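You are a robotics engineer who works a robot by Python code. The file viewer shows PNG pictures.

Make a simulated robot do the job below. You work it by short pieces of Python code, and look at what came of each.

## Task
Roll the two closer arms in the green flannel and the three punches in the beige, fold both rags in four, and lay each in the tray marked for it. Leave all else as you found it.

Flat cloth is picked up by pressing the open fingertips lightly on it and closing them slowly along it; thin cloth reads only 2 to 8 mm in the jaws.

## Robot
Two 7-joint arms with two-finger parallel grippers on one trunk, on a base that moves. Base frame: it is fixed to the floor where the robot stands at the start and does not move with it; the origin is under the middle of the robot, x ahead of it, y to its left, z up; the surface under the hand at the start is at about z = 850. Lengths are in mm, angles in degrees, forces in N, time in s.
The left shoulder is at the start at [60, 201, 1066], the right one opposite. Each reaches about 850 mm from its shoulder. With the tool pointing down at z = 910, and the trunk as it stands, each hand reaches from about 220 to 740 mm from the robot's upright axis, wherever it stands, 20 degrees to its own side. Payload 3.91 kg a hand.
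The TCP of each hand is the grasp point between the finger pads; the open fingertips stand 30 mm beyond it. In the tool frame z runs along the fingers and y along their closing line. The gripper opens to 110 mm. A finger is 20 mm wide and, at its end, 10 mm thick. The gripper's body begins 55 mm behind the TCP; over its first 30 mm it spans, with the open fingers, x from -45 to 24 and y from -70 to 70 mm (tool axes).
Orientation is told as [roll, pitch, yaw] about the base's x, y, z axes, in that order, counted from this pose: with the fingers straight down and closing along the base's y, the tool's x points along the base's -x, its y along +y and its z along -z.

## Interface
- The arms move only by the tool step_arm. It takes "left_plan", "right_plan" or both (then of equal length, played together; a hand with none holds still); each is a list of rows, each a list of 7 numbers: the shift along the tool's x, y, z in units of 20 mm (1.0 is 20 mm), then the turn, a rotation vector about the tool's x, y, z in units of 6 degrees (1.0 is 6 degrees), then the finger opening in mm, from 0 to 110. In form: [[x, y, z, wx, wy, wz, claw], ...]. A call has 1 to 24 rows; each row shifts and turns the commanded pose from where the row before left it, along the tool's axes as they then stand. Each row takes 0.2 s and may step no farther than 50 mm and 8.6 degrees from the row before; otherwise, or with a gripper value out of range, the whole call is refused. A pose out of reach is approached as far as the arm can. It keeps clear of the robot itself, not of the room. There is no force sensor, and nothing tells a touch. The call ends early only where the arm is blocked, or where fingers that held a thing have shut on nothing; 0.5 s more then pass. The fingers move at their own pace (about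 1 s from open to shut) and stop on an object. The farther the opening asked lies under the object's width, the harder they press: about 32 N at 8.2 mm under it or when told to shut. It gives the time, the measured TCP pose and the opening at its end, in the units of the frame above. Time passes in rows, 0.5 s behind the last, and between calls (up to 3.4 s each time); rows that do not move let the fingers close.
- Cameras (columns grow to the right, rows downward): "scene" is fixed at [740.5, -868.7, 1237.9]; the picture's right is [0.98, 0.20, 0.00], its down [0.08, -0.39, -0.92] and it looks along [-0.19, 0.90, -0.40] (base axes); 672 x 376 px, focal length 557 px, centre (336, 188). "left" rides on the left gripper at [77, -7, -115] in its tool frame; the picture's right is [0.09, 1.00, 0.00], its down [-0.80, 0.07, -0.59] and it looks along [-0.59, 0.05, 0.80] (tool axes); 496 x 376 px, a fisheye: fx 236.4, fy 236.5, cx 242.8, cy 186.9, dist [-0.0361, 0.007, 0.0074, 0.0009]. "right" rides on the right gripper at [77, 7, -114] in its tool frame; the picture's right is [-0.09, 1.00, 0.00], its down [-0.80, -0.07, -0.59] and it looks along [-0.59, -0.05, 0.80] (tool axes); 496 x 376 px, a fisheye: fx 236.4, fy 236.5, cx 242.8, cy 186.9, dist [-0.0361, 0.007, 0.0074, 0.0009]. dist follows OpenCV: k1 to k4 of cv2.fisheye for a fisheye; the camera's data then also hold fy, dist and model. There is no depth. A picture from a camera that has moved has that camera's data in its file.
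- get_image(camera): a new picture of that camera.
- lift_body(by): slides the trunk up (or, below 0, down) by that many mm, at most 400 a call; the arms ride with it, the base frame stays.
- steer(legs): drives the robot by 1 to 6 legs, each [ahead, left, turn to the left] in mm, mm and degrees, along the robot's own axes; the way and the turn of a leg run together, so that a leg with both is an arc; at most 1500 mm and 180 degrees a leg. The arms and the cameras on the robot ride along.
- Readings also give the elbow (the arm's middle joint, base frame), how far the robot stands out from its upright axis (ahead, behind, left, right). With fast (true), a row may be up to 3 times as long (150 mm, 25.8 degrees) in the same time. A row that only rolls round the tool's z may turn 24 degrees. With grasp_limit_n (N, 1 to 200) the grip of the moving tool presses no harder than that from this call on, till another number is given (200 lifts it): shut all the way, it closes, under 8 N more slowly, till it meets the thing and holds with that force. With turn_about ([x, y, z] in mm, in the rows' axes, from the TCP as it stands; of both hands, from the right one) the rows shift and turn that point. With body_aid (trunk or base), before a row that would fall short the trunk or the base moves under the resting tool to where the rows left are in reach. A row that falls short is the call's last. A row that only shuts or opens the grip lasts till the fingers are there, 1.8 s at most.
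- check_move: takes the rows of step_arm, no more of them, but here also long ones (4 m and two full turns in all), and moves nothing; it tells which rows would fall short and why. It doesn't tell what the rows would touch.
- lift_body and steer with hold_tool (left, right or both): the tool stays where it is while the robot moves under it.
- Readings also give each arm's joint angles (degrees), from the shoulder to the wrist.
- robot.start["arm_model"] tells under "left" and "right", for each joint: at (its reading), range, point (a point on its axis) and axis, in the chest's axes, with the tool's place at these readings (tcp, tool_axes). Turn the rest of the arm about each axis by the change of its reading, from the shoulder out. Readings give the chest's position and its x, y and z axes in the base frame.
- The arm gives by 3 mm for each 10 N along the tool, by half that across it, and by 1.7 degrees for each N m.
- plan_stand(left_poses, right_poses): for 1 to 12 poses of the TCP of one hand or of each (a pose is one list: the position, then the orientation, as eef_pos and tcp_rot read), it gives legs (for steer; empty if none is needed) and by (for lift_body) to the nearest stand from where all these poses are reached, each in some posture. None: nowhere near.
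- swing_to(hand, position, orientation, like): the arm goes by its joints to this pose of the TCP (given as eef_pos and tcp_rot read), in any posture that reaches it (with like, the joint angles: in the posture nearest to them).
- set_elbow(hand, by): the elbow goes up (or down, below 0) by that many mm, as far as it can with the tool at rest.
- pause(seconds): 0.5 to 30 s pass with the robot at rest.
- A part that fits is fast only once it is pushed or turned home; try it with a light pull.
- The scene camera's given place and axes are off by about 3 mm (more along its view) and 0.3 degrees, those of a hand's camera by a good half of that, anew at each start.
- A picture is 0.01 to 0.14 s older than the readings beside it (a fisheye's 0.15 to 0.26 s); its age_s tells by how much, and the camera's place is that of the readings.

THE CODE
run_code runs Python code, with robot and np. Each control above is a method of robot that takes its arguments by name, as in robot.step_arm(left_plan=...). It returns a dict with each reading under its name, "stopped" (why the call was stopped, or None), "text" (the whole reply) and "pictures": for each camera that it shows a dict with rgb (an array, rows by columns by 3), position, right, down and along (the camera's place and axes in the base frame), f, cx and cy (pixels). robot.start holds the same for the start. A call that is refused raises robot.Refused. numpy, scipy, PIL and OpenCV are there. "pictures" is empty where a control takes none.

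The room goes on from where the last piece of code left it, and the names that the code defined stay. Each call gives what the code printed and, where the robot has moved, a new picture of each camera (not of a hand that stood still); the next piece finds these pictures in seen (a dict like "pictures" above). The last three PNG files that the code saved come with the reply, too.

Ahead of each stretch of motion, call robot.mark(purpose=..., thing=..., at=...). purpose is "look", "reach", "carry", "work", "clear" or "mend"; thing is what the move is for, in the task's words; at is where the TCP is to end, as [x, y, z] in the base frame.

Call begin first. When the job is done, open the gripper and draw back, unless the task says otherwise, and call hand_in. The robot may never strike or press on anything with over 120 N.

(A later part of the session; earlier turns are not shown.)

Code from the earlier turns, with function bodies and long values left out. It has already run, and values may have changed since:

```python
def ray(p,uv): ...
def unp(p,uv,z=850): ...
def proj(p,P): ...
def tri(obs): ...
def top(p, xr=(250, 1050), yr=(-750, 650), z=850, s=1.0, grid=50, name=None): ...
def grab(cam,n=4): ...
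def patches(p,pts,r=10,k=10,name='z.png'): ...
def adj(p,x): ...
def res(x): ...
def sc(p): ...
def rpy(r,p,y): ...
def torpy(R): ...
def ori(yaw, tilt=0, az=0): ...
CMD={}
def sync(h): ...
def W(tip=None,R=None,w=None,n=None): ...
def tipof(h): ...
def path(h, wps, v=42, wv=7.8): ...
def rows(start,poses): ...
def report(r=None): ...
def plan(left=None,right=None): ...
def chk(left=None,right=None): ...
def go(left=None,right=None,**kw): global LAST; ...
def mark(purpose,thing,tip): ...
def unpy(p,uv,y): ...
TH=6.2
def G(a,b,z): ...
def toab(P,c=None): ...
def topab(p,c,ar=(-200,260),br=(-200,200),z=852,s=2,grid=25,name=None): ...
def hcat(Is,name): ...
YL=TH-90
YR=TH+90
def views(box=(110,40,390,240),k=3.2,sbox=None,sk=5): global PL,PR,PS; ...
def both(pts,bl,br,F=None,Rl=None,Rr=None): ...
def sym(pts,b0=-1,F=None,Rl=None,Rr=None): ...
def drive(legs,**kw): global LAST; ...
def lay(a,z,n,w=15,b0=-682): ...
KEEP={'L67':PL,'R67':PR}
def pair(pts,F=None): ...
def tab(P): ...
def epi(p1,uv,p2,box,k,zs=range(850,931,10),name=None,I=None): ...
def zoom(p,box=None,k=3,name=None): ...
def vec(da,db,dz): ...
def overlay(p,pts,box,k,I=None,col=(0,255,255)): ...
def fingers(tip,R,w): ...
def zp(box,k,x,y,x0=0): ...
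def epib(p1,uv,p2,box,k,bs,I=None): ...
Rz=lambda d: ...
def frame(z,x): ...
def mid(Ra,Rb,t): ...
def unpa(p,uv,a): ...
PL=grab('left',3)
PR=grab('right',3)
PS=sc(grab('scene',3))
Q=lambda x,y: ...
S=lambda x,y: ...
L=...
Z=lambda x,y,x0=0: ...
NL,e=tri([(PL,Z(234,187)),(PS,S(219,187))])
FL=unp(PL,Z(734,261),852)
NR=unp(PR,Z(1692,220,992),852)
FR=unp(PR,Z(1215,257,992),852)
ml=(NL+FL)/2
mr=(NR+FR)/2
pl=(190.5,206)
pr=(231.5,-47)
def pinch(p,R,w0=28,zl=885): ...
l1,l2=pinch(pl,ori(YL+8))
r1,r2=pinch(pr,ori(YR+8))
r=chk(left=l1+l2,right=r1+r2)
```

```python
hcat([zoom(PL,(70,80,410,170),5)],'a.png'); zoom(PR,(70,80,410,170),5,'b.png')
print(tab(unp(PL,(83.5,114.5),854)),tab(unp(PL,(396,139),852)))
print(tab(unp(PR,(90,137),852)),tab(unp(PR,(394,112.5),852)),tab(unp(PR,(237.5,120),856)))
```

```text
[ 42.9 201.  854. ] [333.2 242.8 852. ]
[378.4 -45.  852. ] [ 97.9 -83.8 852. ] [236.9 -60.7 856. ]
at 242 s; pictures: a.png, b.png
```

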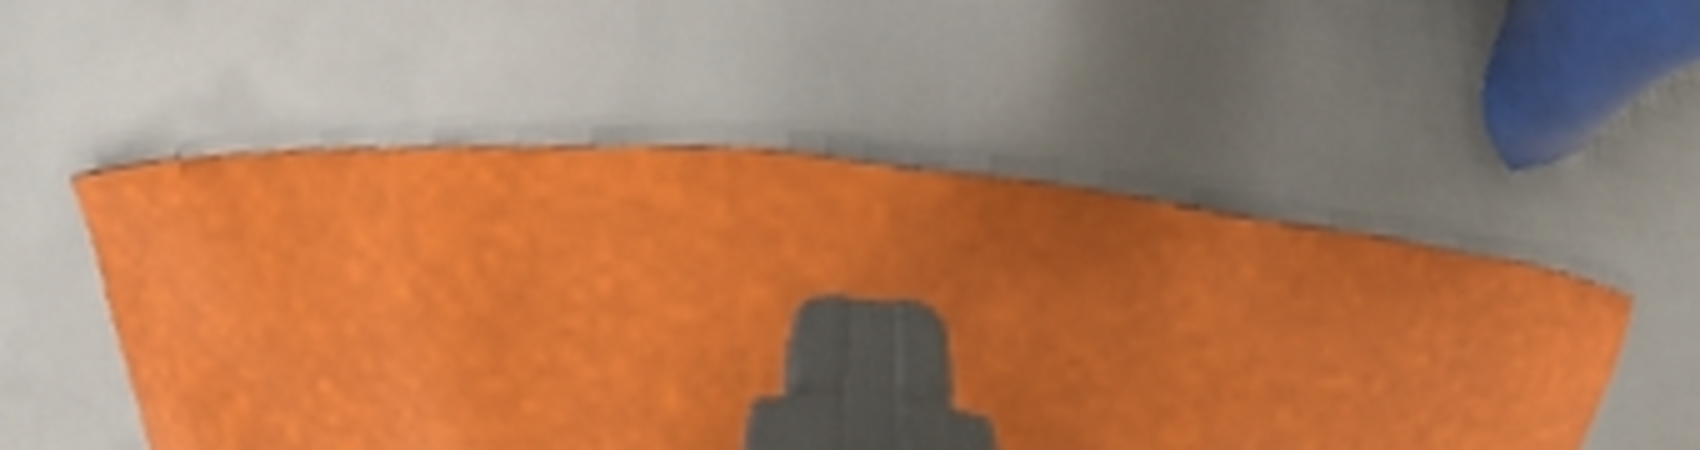

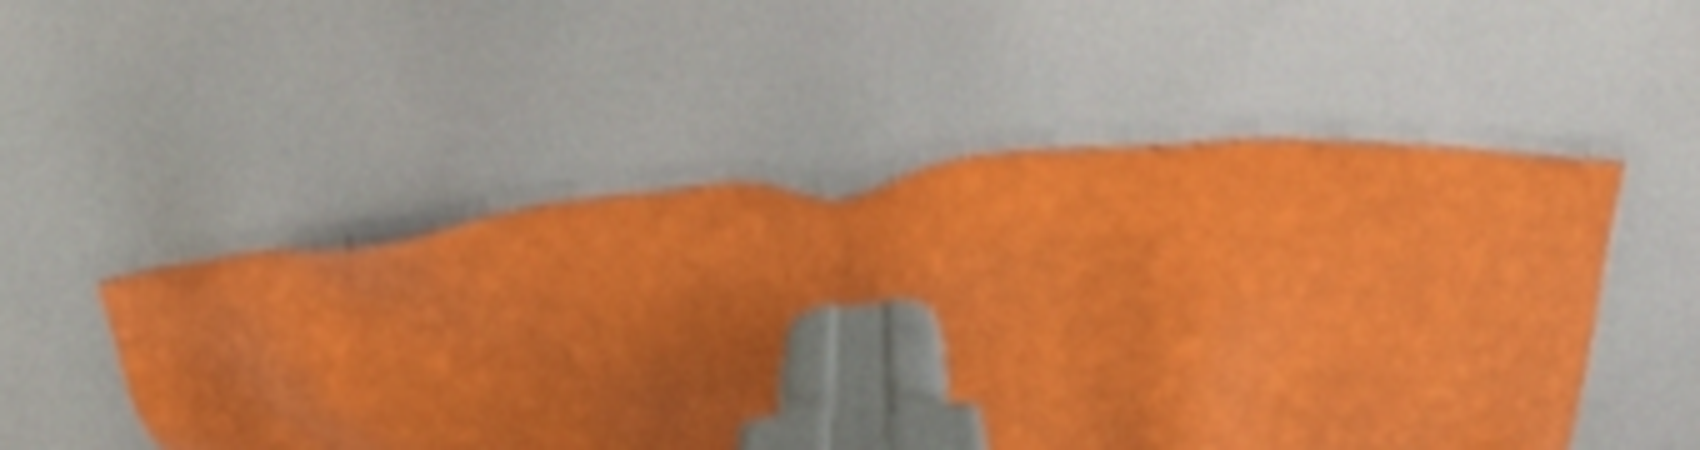

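```python
pl=(190.5,207); pr=(236,-47)
def pinch(p,R,w0=56,z=849.5):
    return [W(G(*p,866),R,w0,3),W(G(*p,z),R,w0,3),W(None,None,w0,1),W(None,None,0,11),W(None,None,0,2)]
mark('mend','orange rag: pinch the middle of its side edges again',G(*pr,850))
go(left=pinch(pl,ori(YL+9)),right=pinch(pr,ori(YR+9)))
views(box=(110,40,390,240),k=3.2,sbox=(280,110,520,230),sk=6)
```

```text
t 252.5 stopped None base [54.4, 117.3, 6.2] chest [57.9, 113.8, 1066.0]
left tip [621.3 267.3 852.5] err [0.6 0.  3. ] rot [0.3, 0.1, -74.7] w 6.0 q [-27.4, 60.9, -28.0, 71.6, 5.5, 54.7, -72.1]
right tip [694.2  19.2 851.7] err [ 0.8 -0.5  2.2] rot [-0.4, -0.2, 105.4] w 3.4 q [-11.7, 61.4, -15.2, 60.1, -7.4, 60.6, -91.5]
at 253 s; pictures: scene, right, left, a.png, b.png
```

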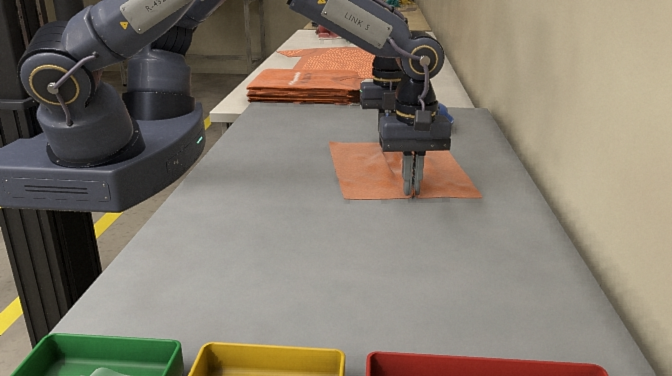

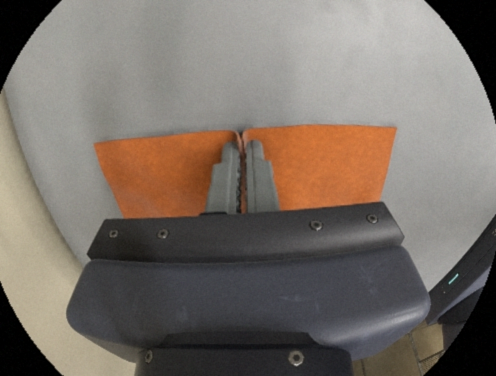

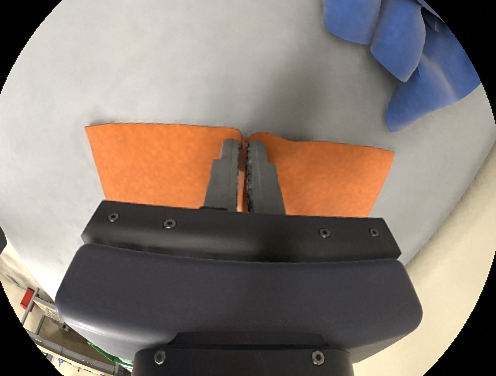

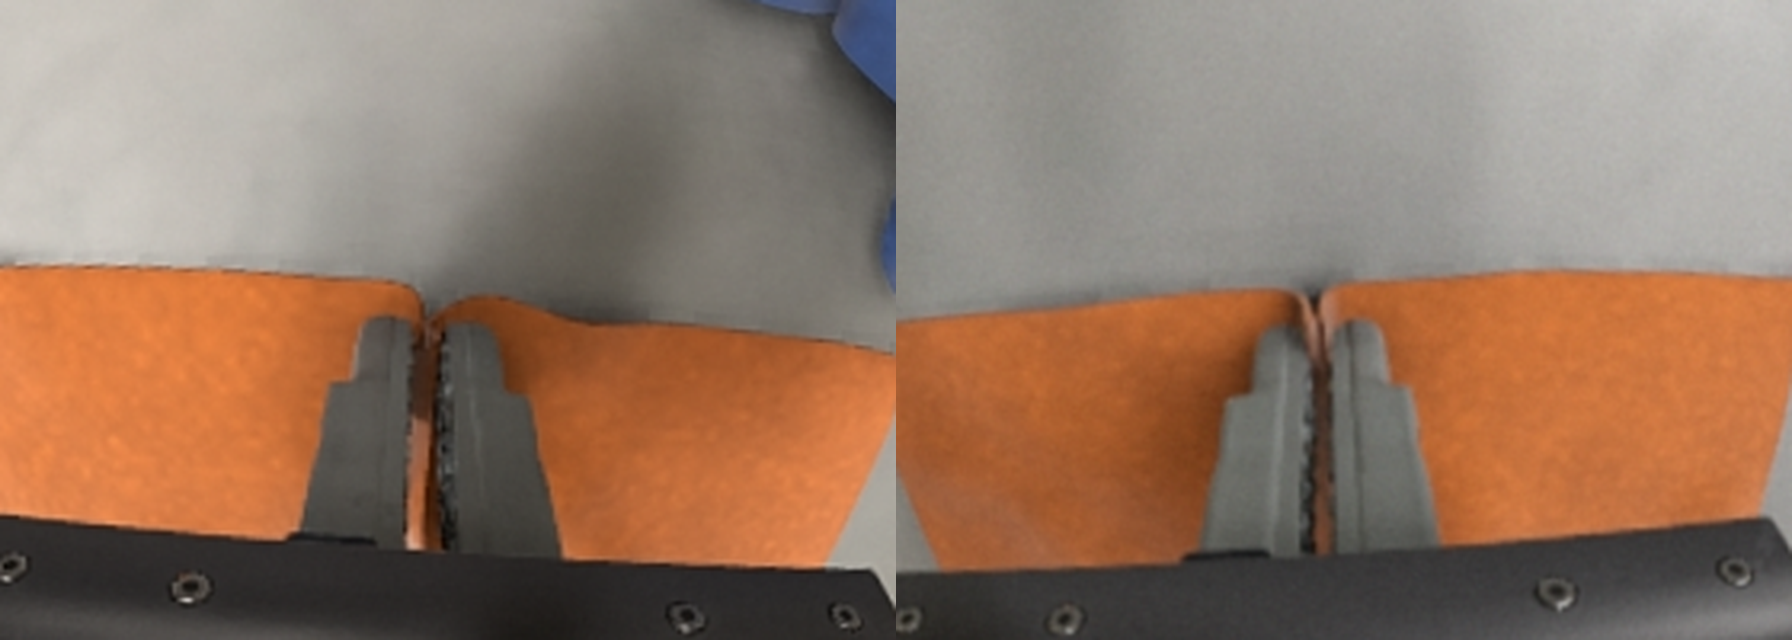

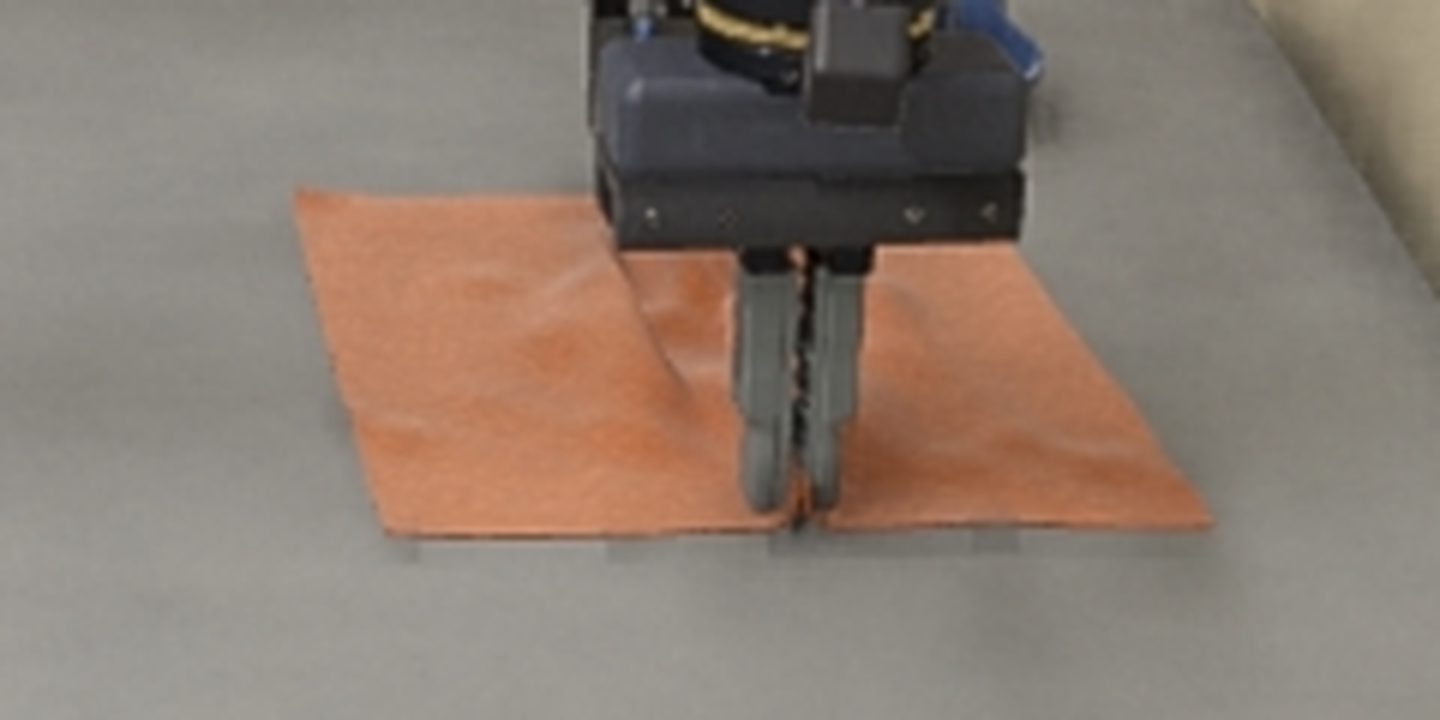

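```python
def dist(P,h): return round(float(np.linalg.norm((P-tipof(h))[:2])),1)
for uv in[(84,126),(394,152)]: P=unp(PL,uv,853); print('L',tab(P),dist(P,'left'))
for uv in[(94,143),(397,126.5)]: P=unp(PR,uv,852); print('R',tab(P),dist(P,'right'))
mark('work','orange rag: first fold, lift by the fold line',G(*pr,915))
go(left=[W(G(*pl,862),None,0,3),W(G(pl[0],pl[1]+1,915),None,0,4)],right=[W(G(*pr,862),None,0,3),W(G(pr[0],pr[1]-1,915),None,0,4)])
views(box=(110,40,390,240),k=3.2,sbox=(280,110,520,230),sk=6)
```

```text
L [ 66.9 205.  853. ] 123.6
L [307.5 241.9 853. ] 122.1
R [354.9 -51.5 852. ] 119.0
R [122.6 -83.8 852. ] 119.3
t 254.3 stopped None base [54.4, 117.3, 6.2] chest [58.8, 113.9, 1065.8]
left tip [621.  267.9 916.2] err [ 0.4 -0.4  1.2] rot [0.2, 0.1, -74.7] w 2.8 q [-30.4, 55.3, -30.0, 69.9, 5.0, 62.6, -71.9]
right tip [693.8  17.6 915.5] err [ 0.3 -1.1  0.5] rot [-0.3, -0.3, 105.4] w 3.4 q [-14.4, 56.1, -16.9, 58.4, -6.2, 68.0, -92.3]
at 254 s; pictures: scene, right, left, a.png, b.png
```

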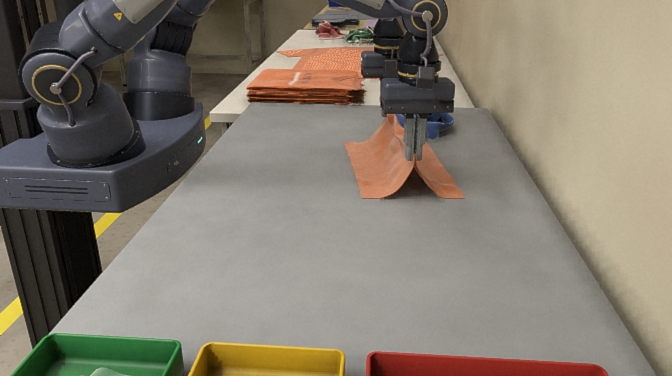

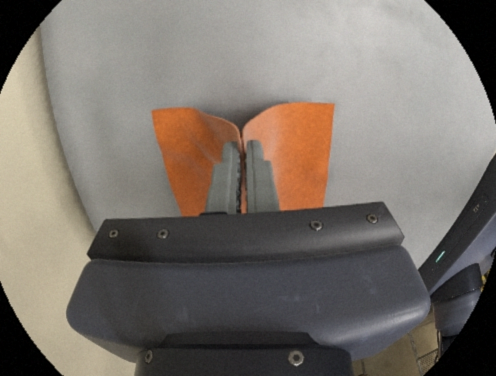

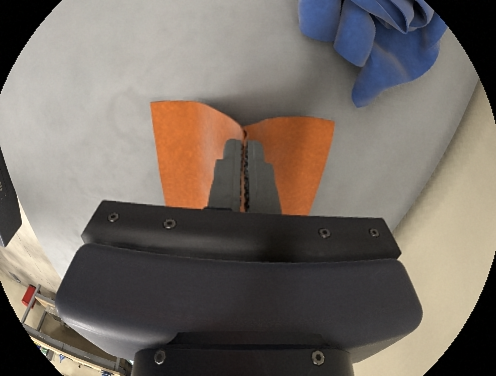

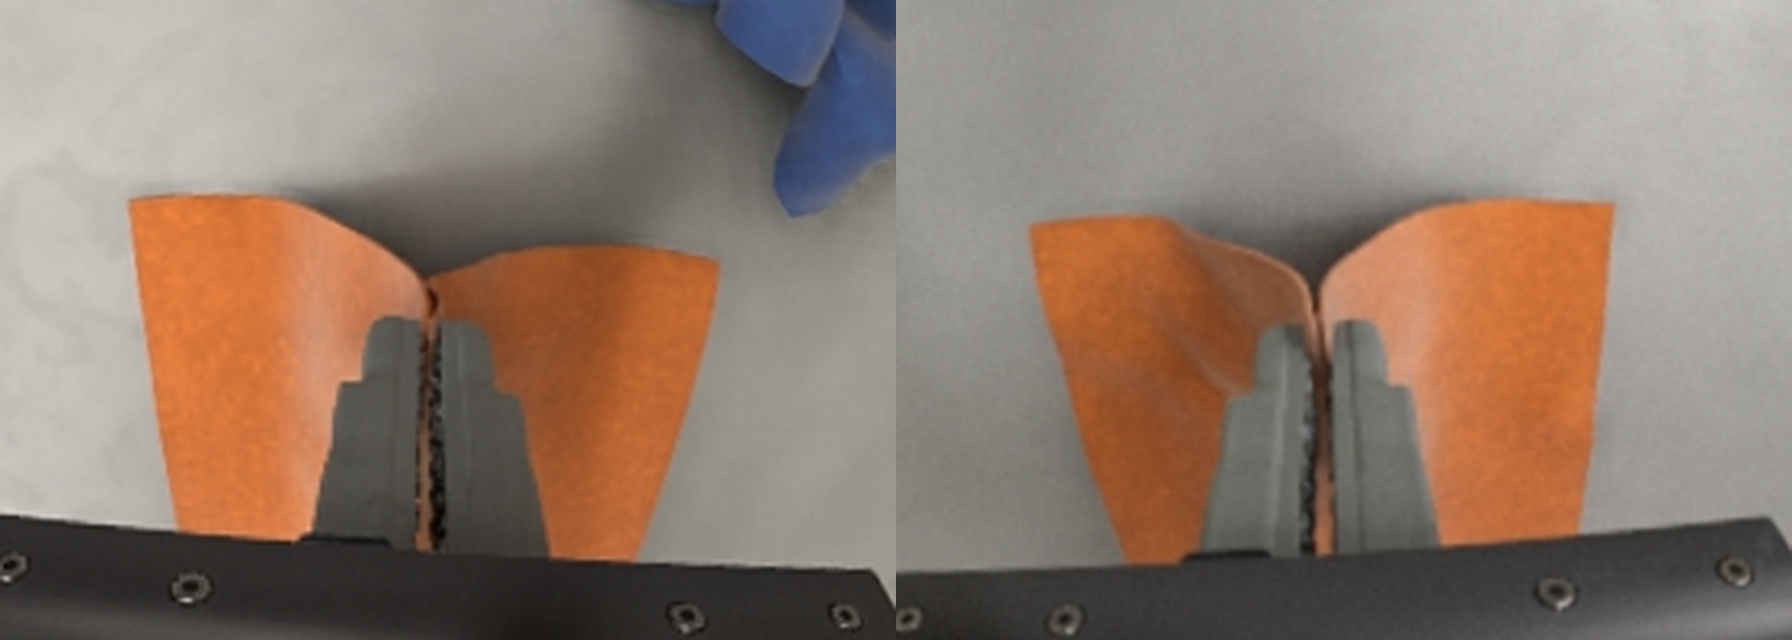

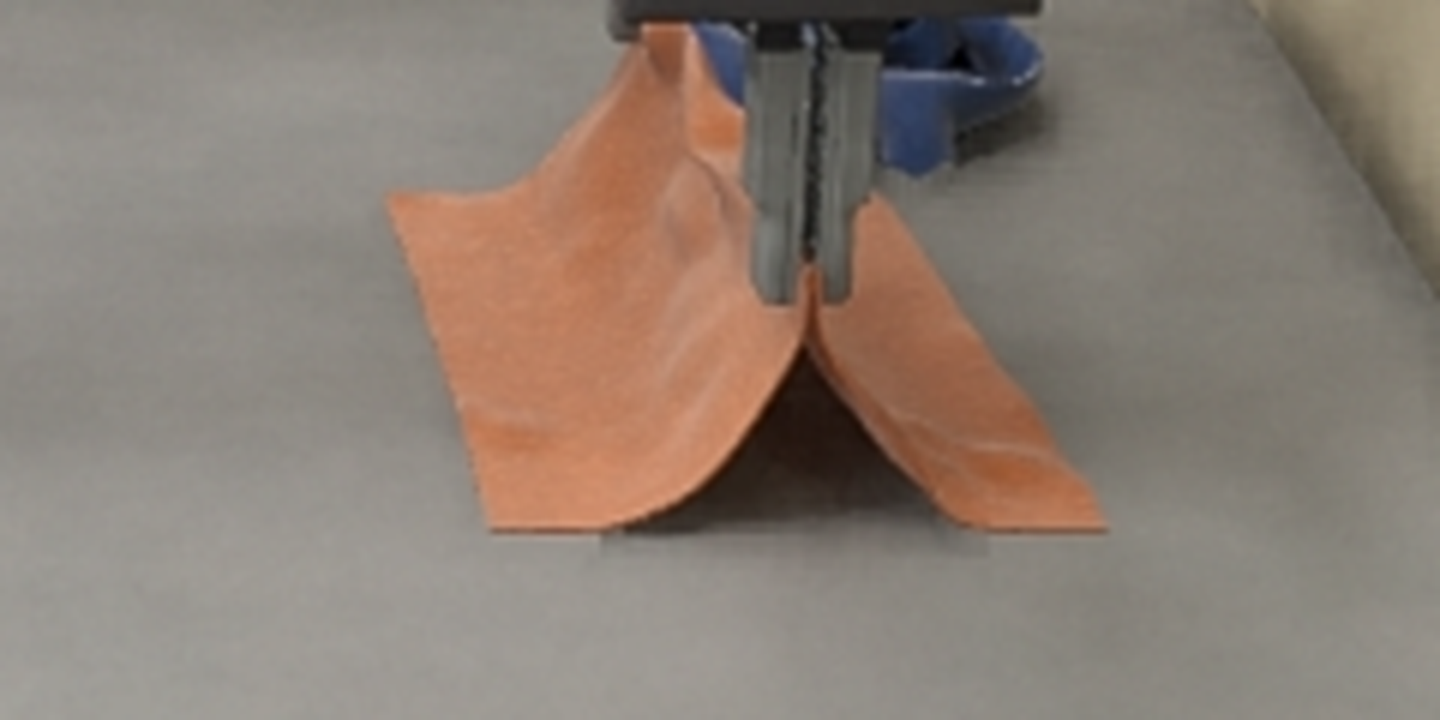

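```python
def duo(c,phi,hs,z,tilt=0,w=0,n=None,dz=0):
    e=np.array([np.sin(np.radians(phi)),-np.cos(np.radians(phi))]); c=np.array(c,float)
    return W(G(*(c-hs*e),z+dz),ori(YL+phi,tilt,TH+phi),w,n),W(G(*(c+hs*e),z-dz),ori(YR+phi,tilt,TH+phi),w,n)
def duos(lst): 
    d=[duo(*x) for x in lst]; return dict(left=[x[0] for x in d],right=[x[1] for x in d])
phi=60; d=np.array([np.cos(np.radians(phi)),np.sin(np.radians(phi))]); C1=np.array([62,-13.]); C0=C1+190*d
hs=133
P1=duos([((205,85),14,hs,985,0,0,4),((175,125),38,hs,1020,4,0,4),(C0+10*d,phi,hs,1005,8,0,5)])
P2=duos([(C0-20*d,phi,hs,985,10,0,2),(C1+80*d,phi,hs,905,18,0,5),(C1,phi,hs,861,24,0,5)])
r=chk(left=P1['left']+P2['left'],right=P1['right']+P2['right'])
cc=C1+60*d
for h_ in(62,58):
    l,rr=duo(cc,phi-90,h_,850,0,56)
    r=robot.check_move(left_plan=rows(CMD['left'],[(l['tip']-30*l['R'][:,2],l['R'],0)]),right_plan=rows(CMD['right'],[(rr['tip']-30*rr['R'][:,2],rr['R'],0)])); print(h_,r['text'])
```

```text
25 rows: every row is in reach
62 every row is in reach
58 every row is in reach
at 254 s; pictures: scene
```

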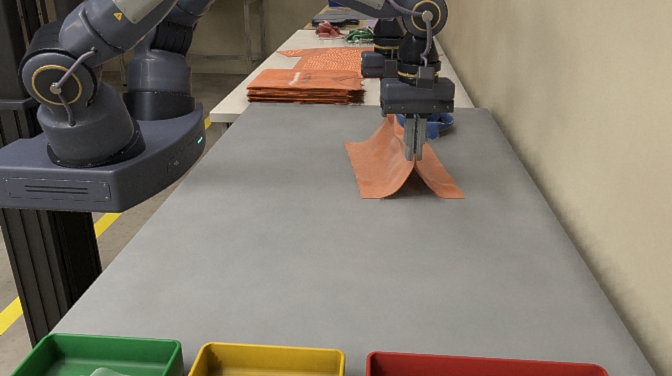

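```python
mark('work','orange rag: first fold',G(*C0,1005))
go(**P1)
views(box=(110,40,390,240),k=3.2,sbox=(280,50,520,220),sk=5)
```

```text
t 257.3 stopped None base [54.4, 117.3, 6.2] chest [58.3, 114.1, 1065.7]
left tip [ 476.1  270.9 1004.8] err [ 0.4 -0.5 -0.2] rot [8.3, 0.0, -23.8] w 2.6 q [-64.4, 35.2, -53.6, 101.3, 0.3, 59.3, -15.1]
right tip [ 718.9  163.7 1005.9] err [-0.2 -0.3  0.9] rot [-8.3, 0.1, 156.2] w 3.4 q [-19.9, 65.5, -3.4, 29.7, -10.5, 84.9, -131.4]
at 258 s; pictures: scene, right, left, a.png, b.png
```

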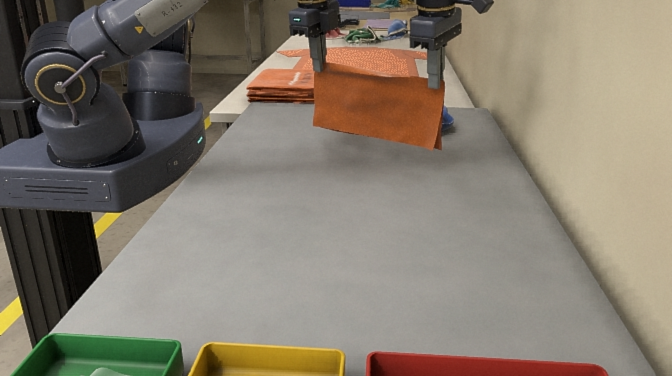

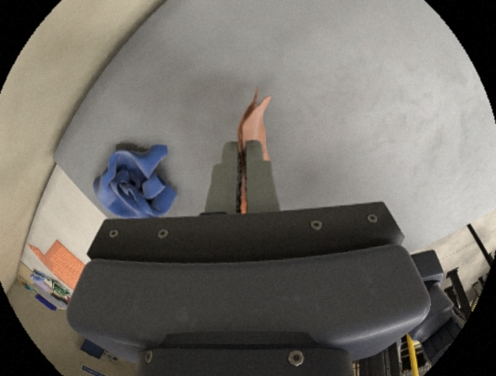

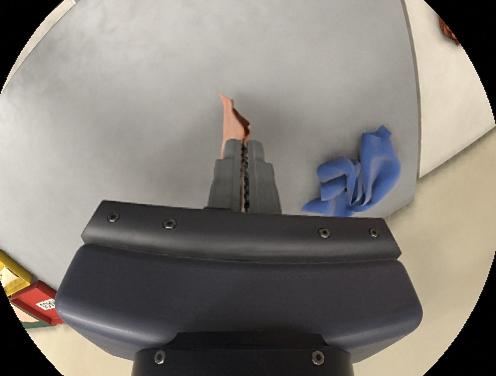

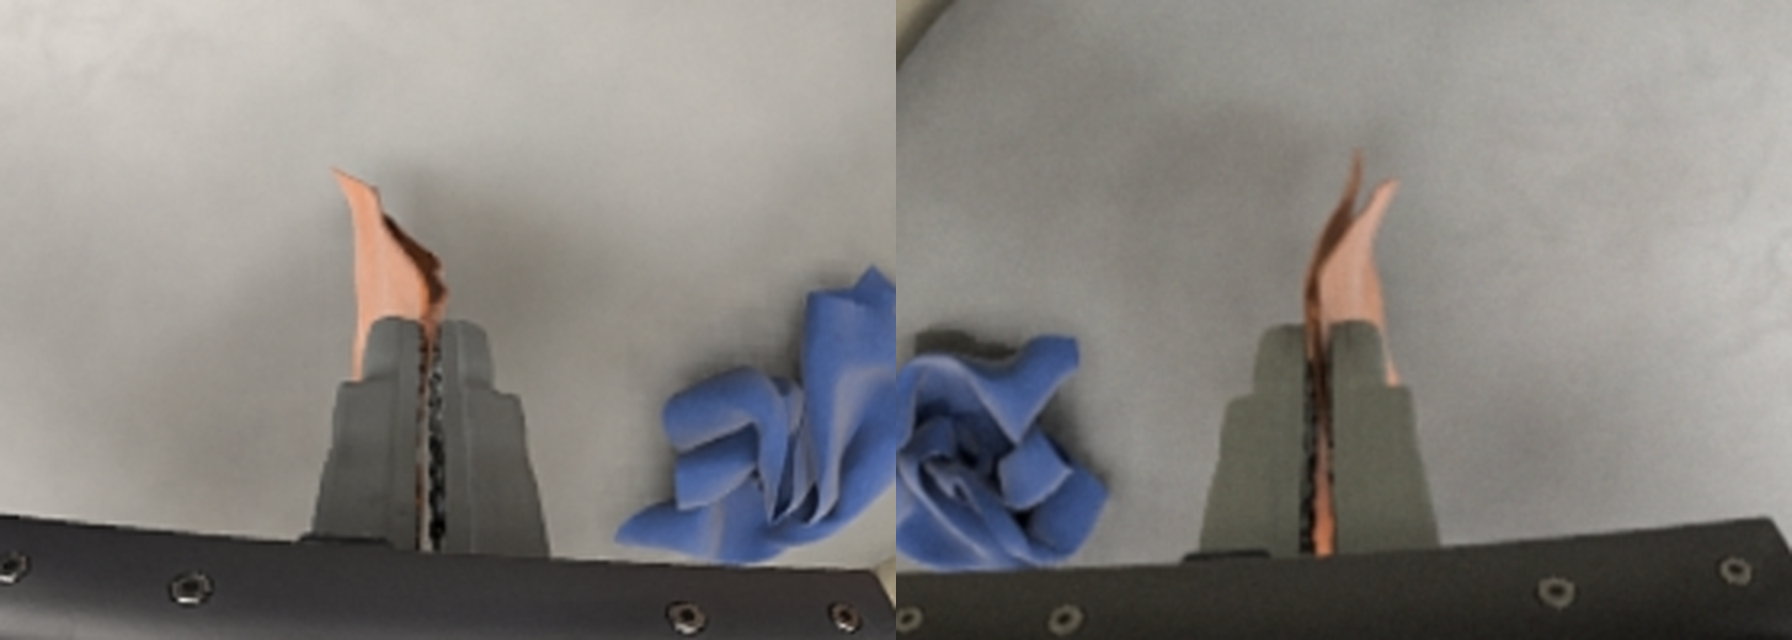

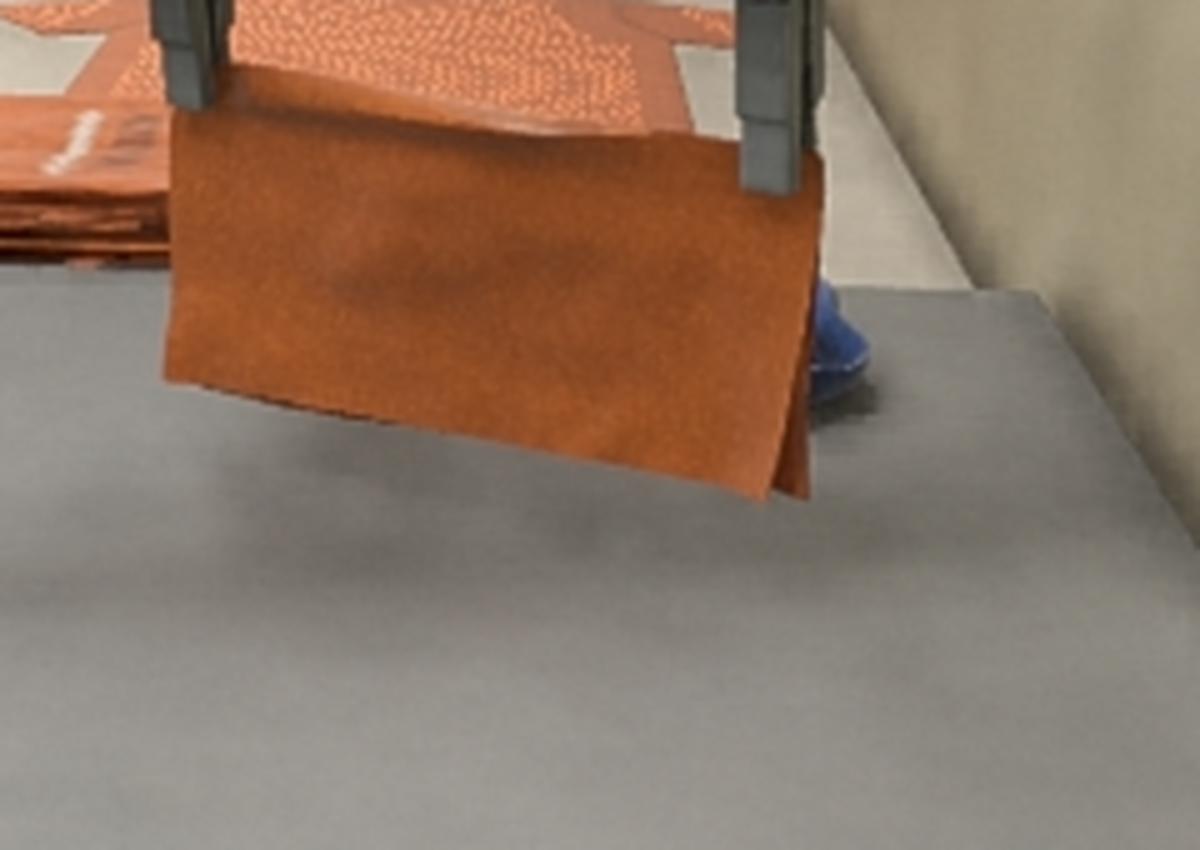

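```python
KEEP['Lblue4']=PL; KEEP['Rblue4']=PR
C1=C0-200*d
P2=duos([(C0-12*d,phi,hs,985,9,0,2),(C0-65*d,phi,hs,958,13,0,3),(C1+55*d,phi,hs,895,22,0,4),(C1,phi,hs,861,28,0,4)])
r=chk(**P2)
if 'every row' in r['text']:
    mark('work','orange rag: lay it down doubled',G(*C1,861))
    go(**P2)
    views(box=(60,40,440,240),k=2.5,sbox=(230,100,470,240),sk=5)
```

```text
13 rows: every row is in reach
t 261.9 stopped None base [54.4, 117.3, 6.2] chest [57.7, 112.6, 1065.9]
left tip [392.   78.5 860. ] err [ 1.  -0.7 -1. ] rot [28.3, 0.2, -23.6] w 2.8 q [-89.2, 71.9, -42.7, 98.2, 8.7, 52.7, 19.9]
right tip [634.6 -29.2 860.1] err [ 0.2 -1.  -0.9] rot [-28.1, 0.0, 156.3] w 3.3 q [21.6, 43.0, 14.8, 91.5, -4.9, 34.1, -160.7]
at 262 s; pictures: scene, right, left, a.png, b.png
```

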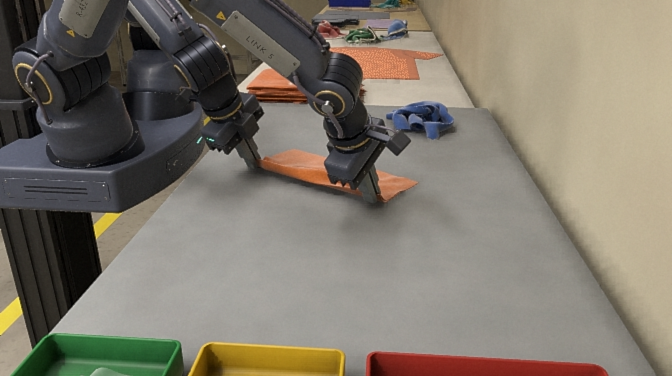

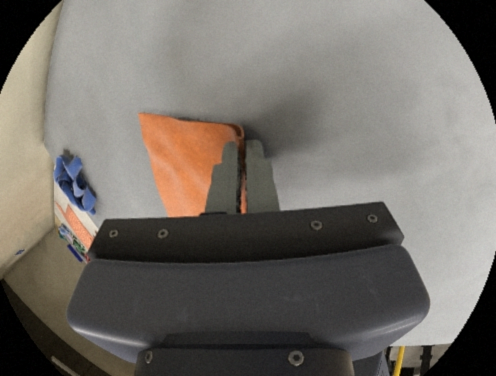

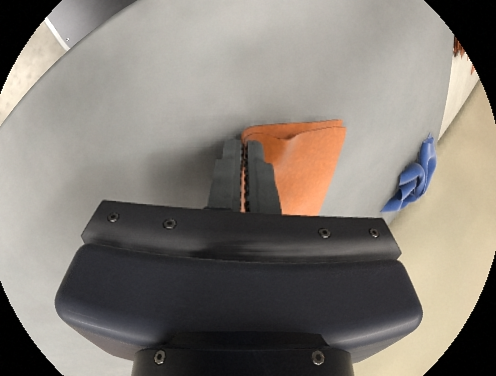

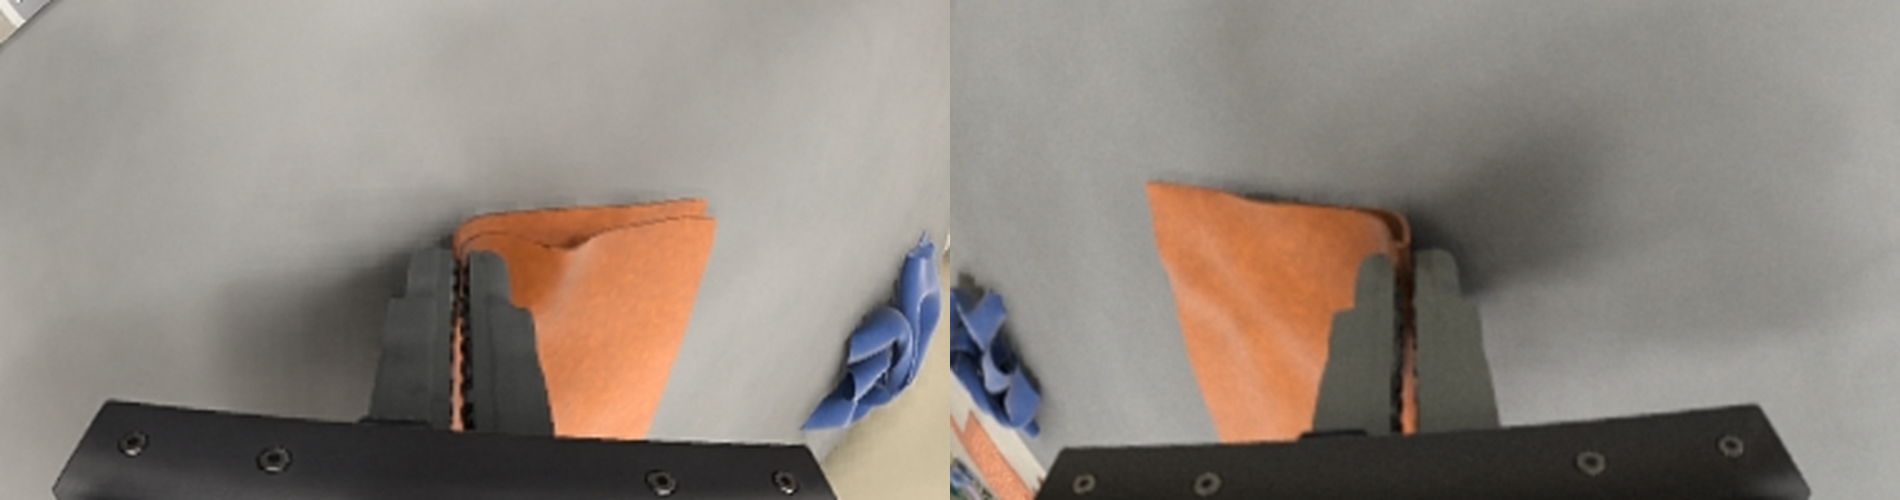

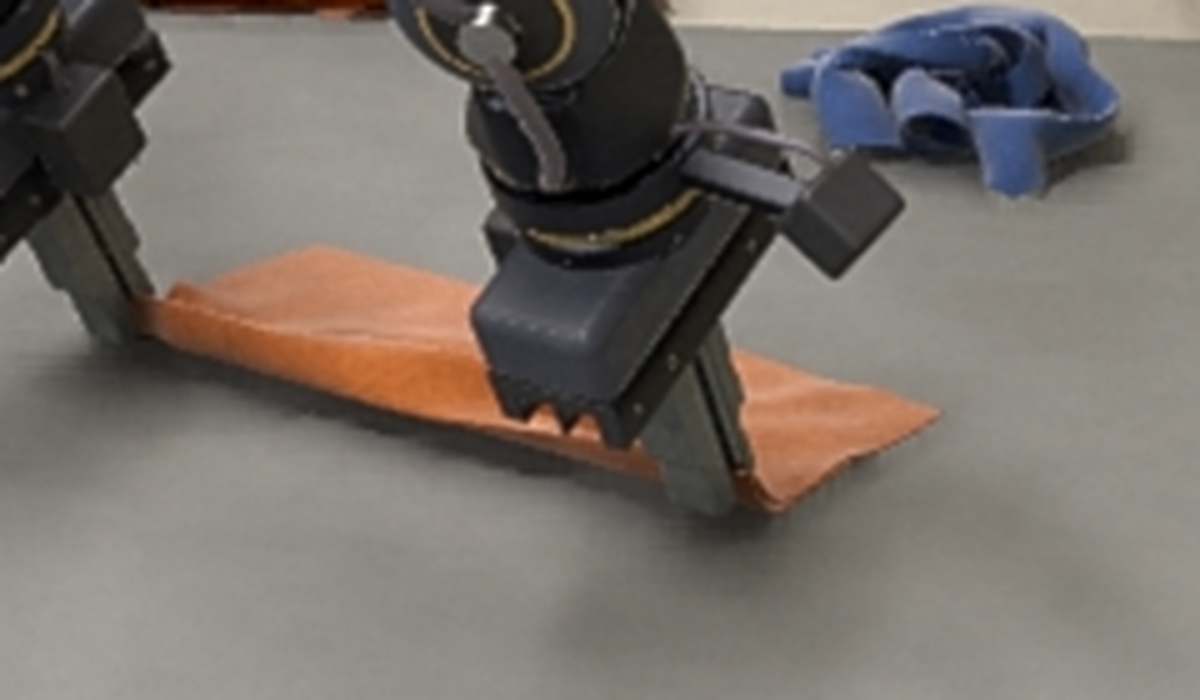

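```python
cc=C1+55*d
P3=duos([(C1-8*d,phi,hs,863,26,14,2),(C1-32*d,phi,hs,868,22,24,3),(C1-38*d,phi-4,hs,900,15,30,2),(C1,25,112,940,5,46,4),(cc,-8,84,945,0,56,5),(cc,-30,66,935,0,60,3)])
r=chk(**P3)
if 'every row' in r['text']:
    mark('clear','orange rag',G(*(C1-38*d),900))
    go(left=P3['left'][:3],right=P3['right'][:3])
    mark('reach','orange rag: middle line for the second fold',G(*cc,935))
    go(left=P3['left'][3:],right=P3['right'][3:])
    views(box=(60,40,440,240),k=2.5,sbox=(230,100,470,240),sk=5)
```

```text
19 rows: every row is in reach
t 264.5 stopped None base [54.4, 117.3, 6.2] chest [57.7, 112.6, 1065.7]
left tip [381.3  51.4 898.8] err [ 1.5 -1.4 -1.2] rot [15.2, 0.0, -27.8] w 29.8 q [-85.7, 59.6, -39.3, 100.4, 10.5, 51.7, 12.2]
right tip [616.3 -71.5 899.4] err [ 1.3 -0.2 -0.6] rot [-15.4, 0.1, 152.1] w 30.2 q [13.1, 35.4, 6.5, 91.5, -13.9, 44.3, -146.4]
t 268.2 stopped None base [54.4, 117.3, 6.2] chest [58.1, 113.6, 1065.9]
left tip [562.2 135.4 934.5] err [ 0.6 -0.9 -0.5] rot [-0.1, 0.1, -113.7] w 60.8 q [-38.3, 52.6, -14.1, 76.0, -7.4, 62.2, -87.2]
right tip [509.1  14.9 934.6] err [ 0.8 -0.6 -0.4] rot [-0.1, -0.2, 66.4] w 60.4 q [-26.5, 29.8, -17.4, 105.3, -14.5, 50.6, -39.6]
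at 268 s; pictures: scene, right, left, a.png, b.png
```

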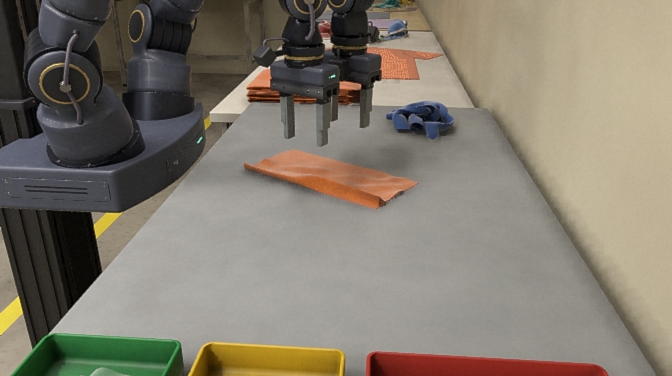

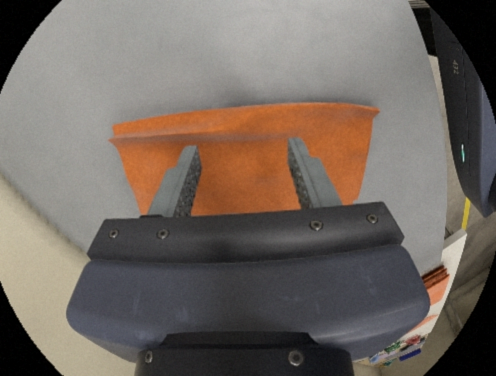

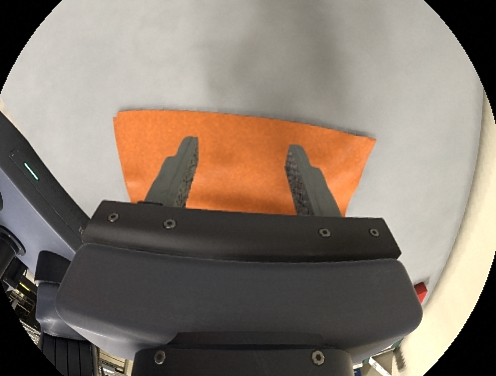

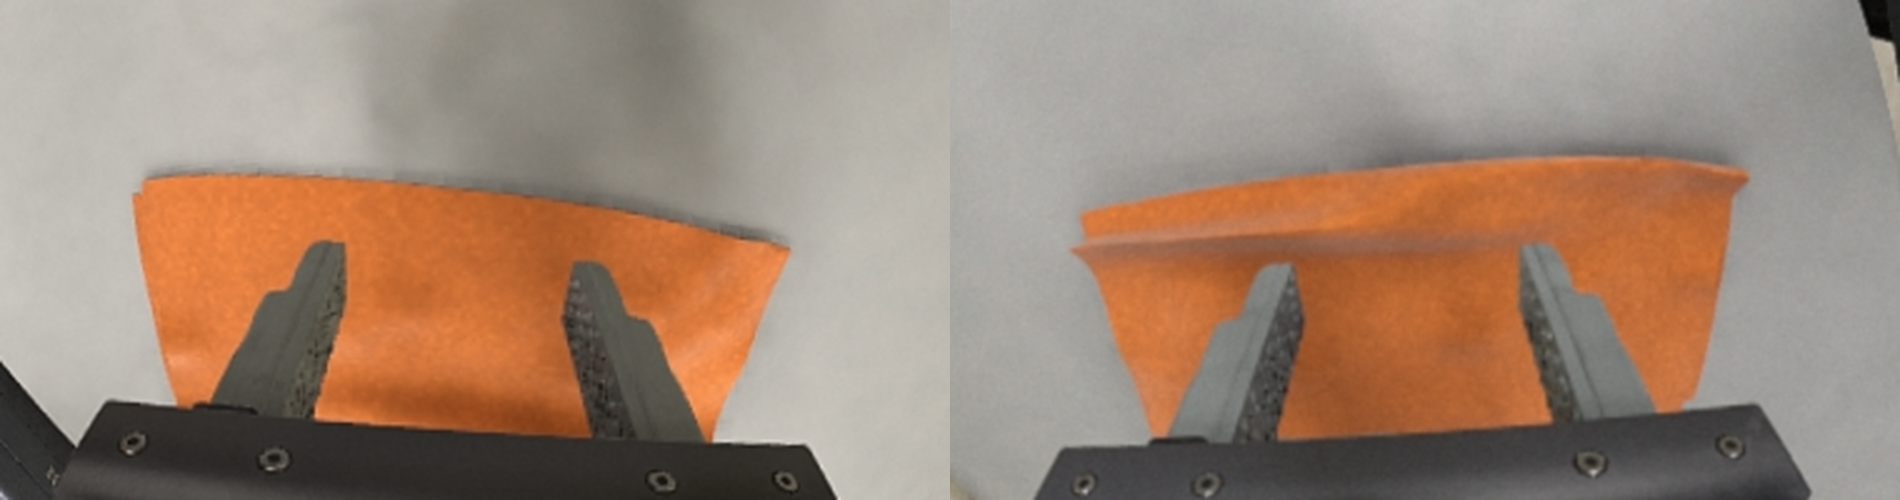

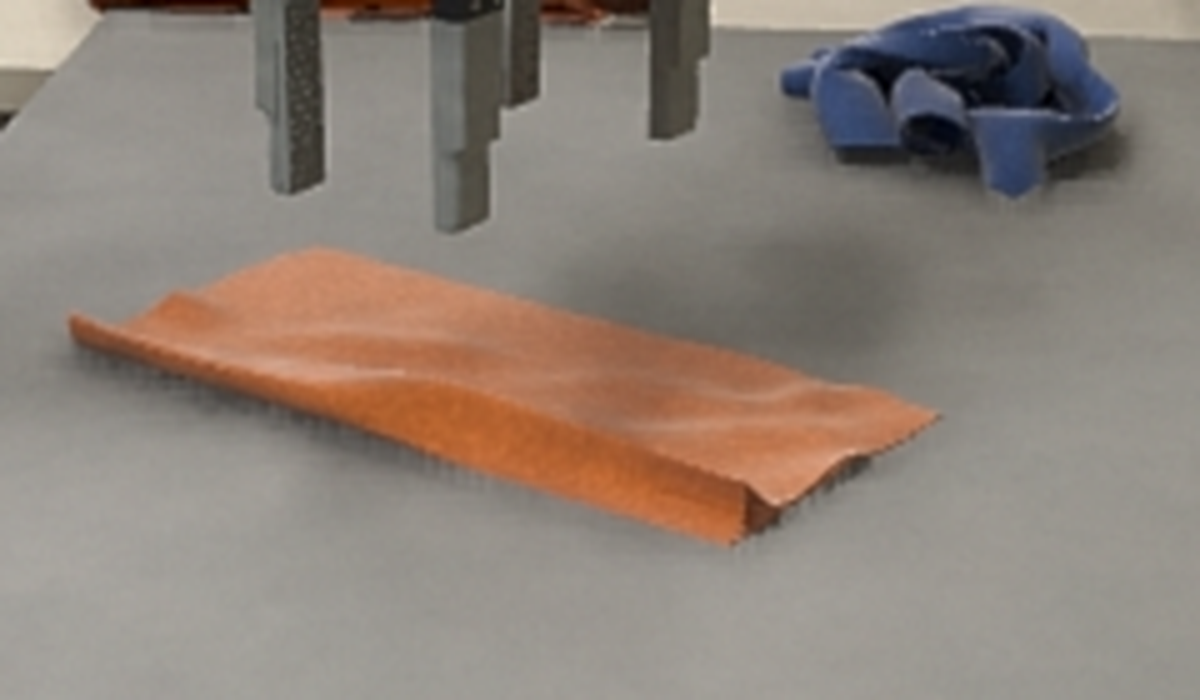

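```python
e_=np.array([np.sin(np.radians(phi)),-np.cos(np.radians(phi))])
def ed(P): q=toab(P)-cc; return np.array([q@e_,q@d,P[2]]).round(1)
Z=lambda x,y,x0=0:zp((60,40),2.5,x,y,x0); S=lambda x,y:zp((230,100),5,x,y)
for nm,q in[('near top',(146,179)),('near bot',(133,195)),('far',(790,249)),('mid',(470,188))]: print(nm,ed(unp(PL,Z(*q),854)))
for nm,q,s in[('fold near top',(1749,177),(70,316)),('fold far low',(1081,214),(735,546)),('fold far top',(1071,249),(746,485))]:
    X,er=tri([(PR,Z(*q,950)),(PS,S(*s))]); print(nm,ed(X),er)
print('fold mid low',ed(unp(PR,Z(1415,163,950),853)))
hcat([epi(PS,S(425,374),PR,(150,80,350,170),6,zs=range(850,880,5))],'a.png')
print(ed(unp(PR,Z(1415,238,950),872)))
```

```text
near top [-135.1   65.5  854. ]
near bot [-143.1   58.1  854. ]
far [156.7  59.6 854. ]
mid [  5.6  65.5 854. ]
fold near top [-145.   -72.   862.6] [array([ 0.2, -0.1]), array([0.2, 0. ])]
fold far low [152.4 -73.8 849.8] [array([-0.,  0.]), array([-0.,  0.])]
fold far top [150.7 -64.6 868.1] [array([ 0.2, -0.3]), array([ 0.2, -0.2])]
fold mid low [ -2.  -75.7 853. ]
[ 1.00e-01 -5.12e+01  8.72e+02]
at 268 s; pictures: a.png
```

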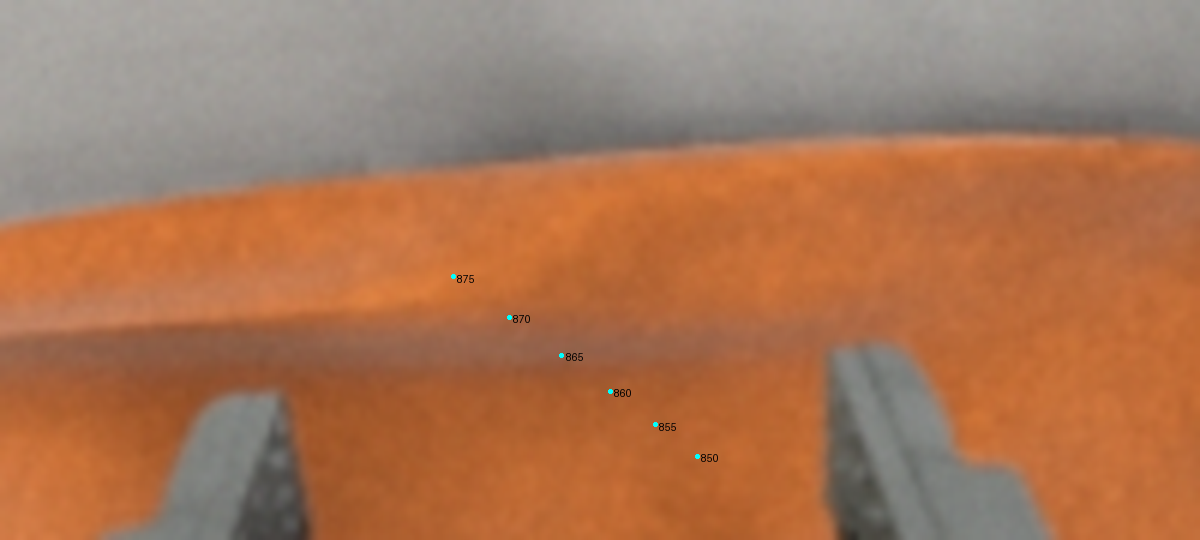

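```python
def ED(e,dd,z): return G(*(cc+e*e_+dd*d),z)
RL=ori(YL-30); RR=ori(YR-30)
L=[W(ED(6,65,878),RL,64,4),W(ED(6,62,864),RL,64,2),W(ED(6,51,856),RL,64,2),W(ED(6,50.5,850.5),RL,64,2),W(None,None,64,1),W(None,None,0,12),W(None,None,0,2)]
Rr=[W(ED(4,-48,876),RR,64,4),W(ED(4,-50,861),RR,64,2),W(ED(4,-61,856),RR,64,2),W(ED(4,-62,850.5),RR,64,2),W(None,None,64,1),W(None,None,0,12),W(None,None,0,2)]
r=chk(left=L,right=Rr)
if 'every row' in r['text']:
    mark('reach','orange rag: middle line for the second fold',ED(4,-62,850))
    go(left=L,right=Rr)
    views(box=(110,40,390,240),k=3.2,sbox=(230,100,470,240),sk=5)
```

```text
25 rows: every row is in reach
t 276.7 stopped None base [54.4, 117.3, 6.2] chest [57.5, 113.7, 1065.0]
left tip [562.1 118.5 853.3] err [ 1.4 -1.1  2.8] rot [0.4, 0.2, -113.7] w 11.2 q [-37.6, 61.2, -14.5, 77.5, -6.3, 51.8, -86.1]
right tip [515.1  17.2 852.7] err [ 1.5 -0.3  2.2] rot [-0.3, -0.2, 66.4] w 3.5 q [-22.9, 40.7, -18.2, 106.8, -13.5, 37.3, -40.7]
at 277 s; pictures: scene, right, left, a.png, b.png
```

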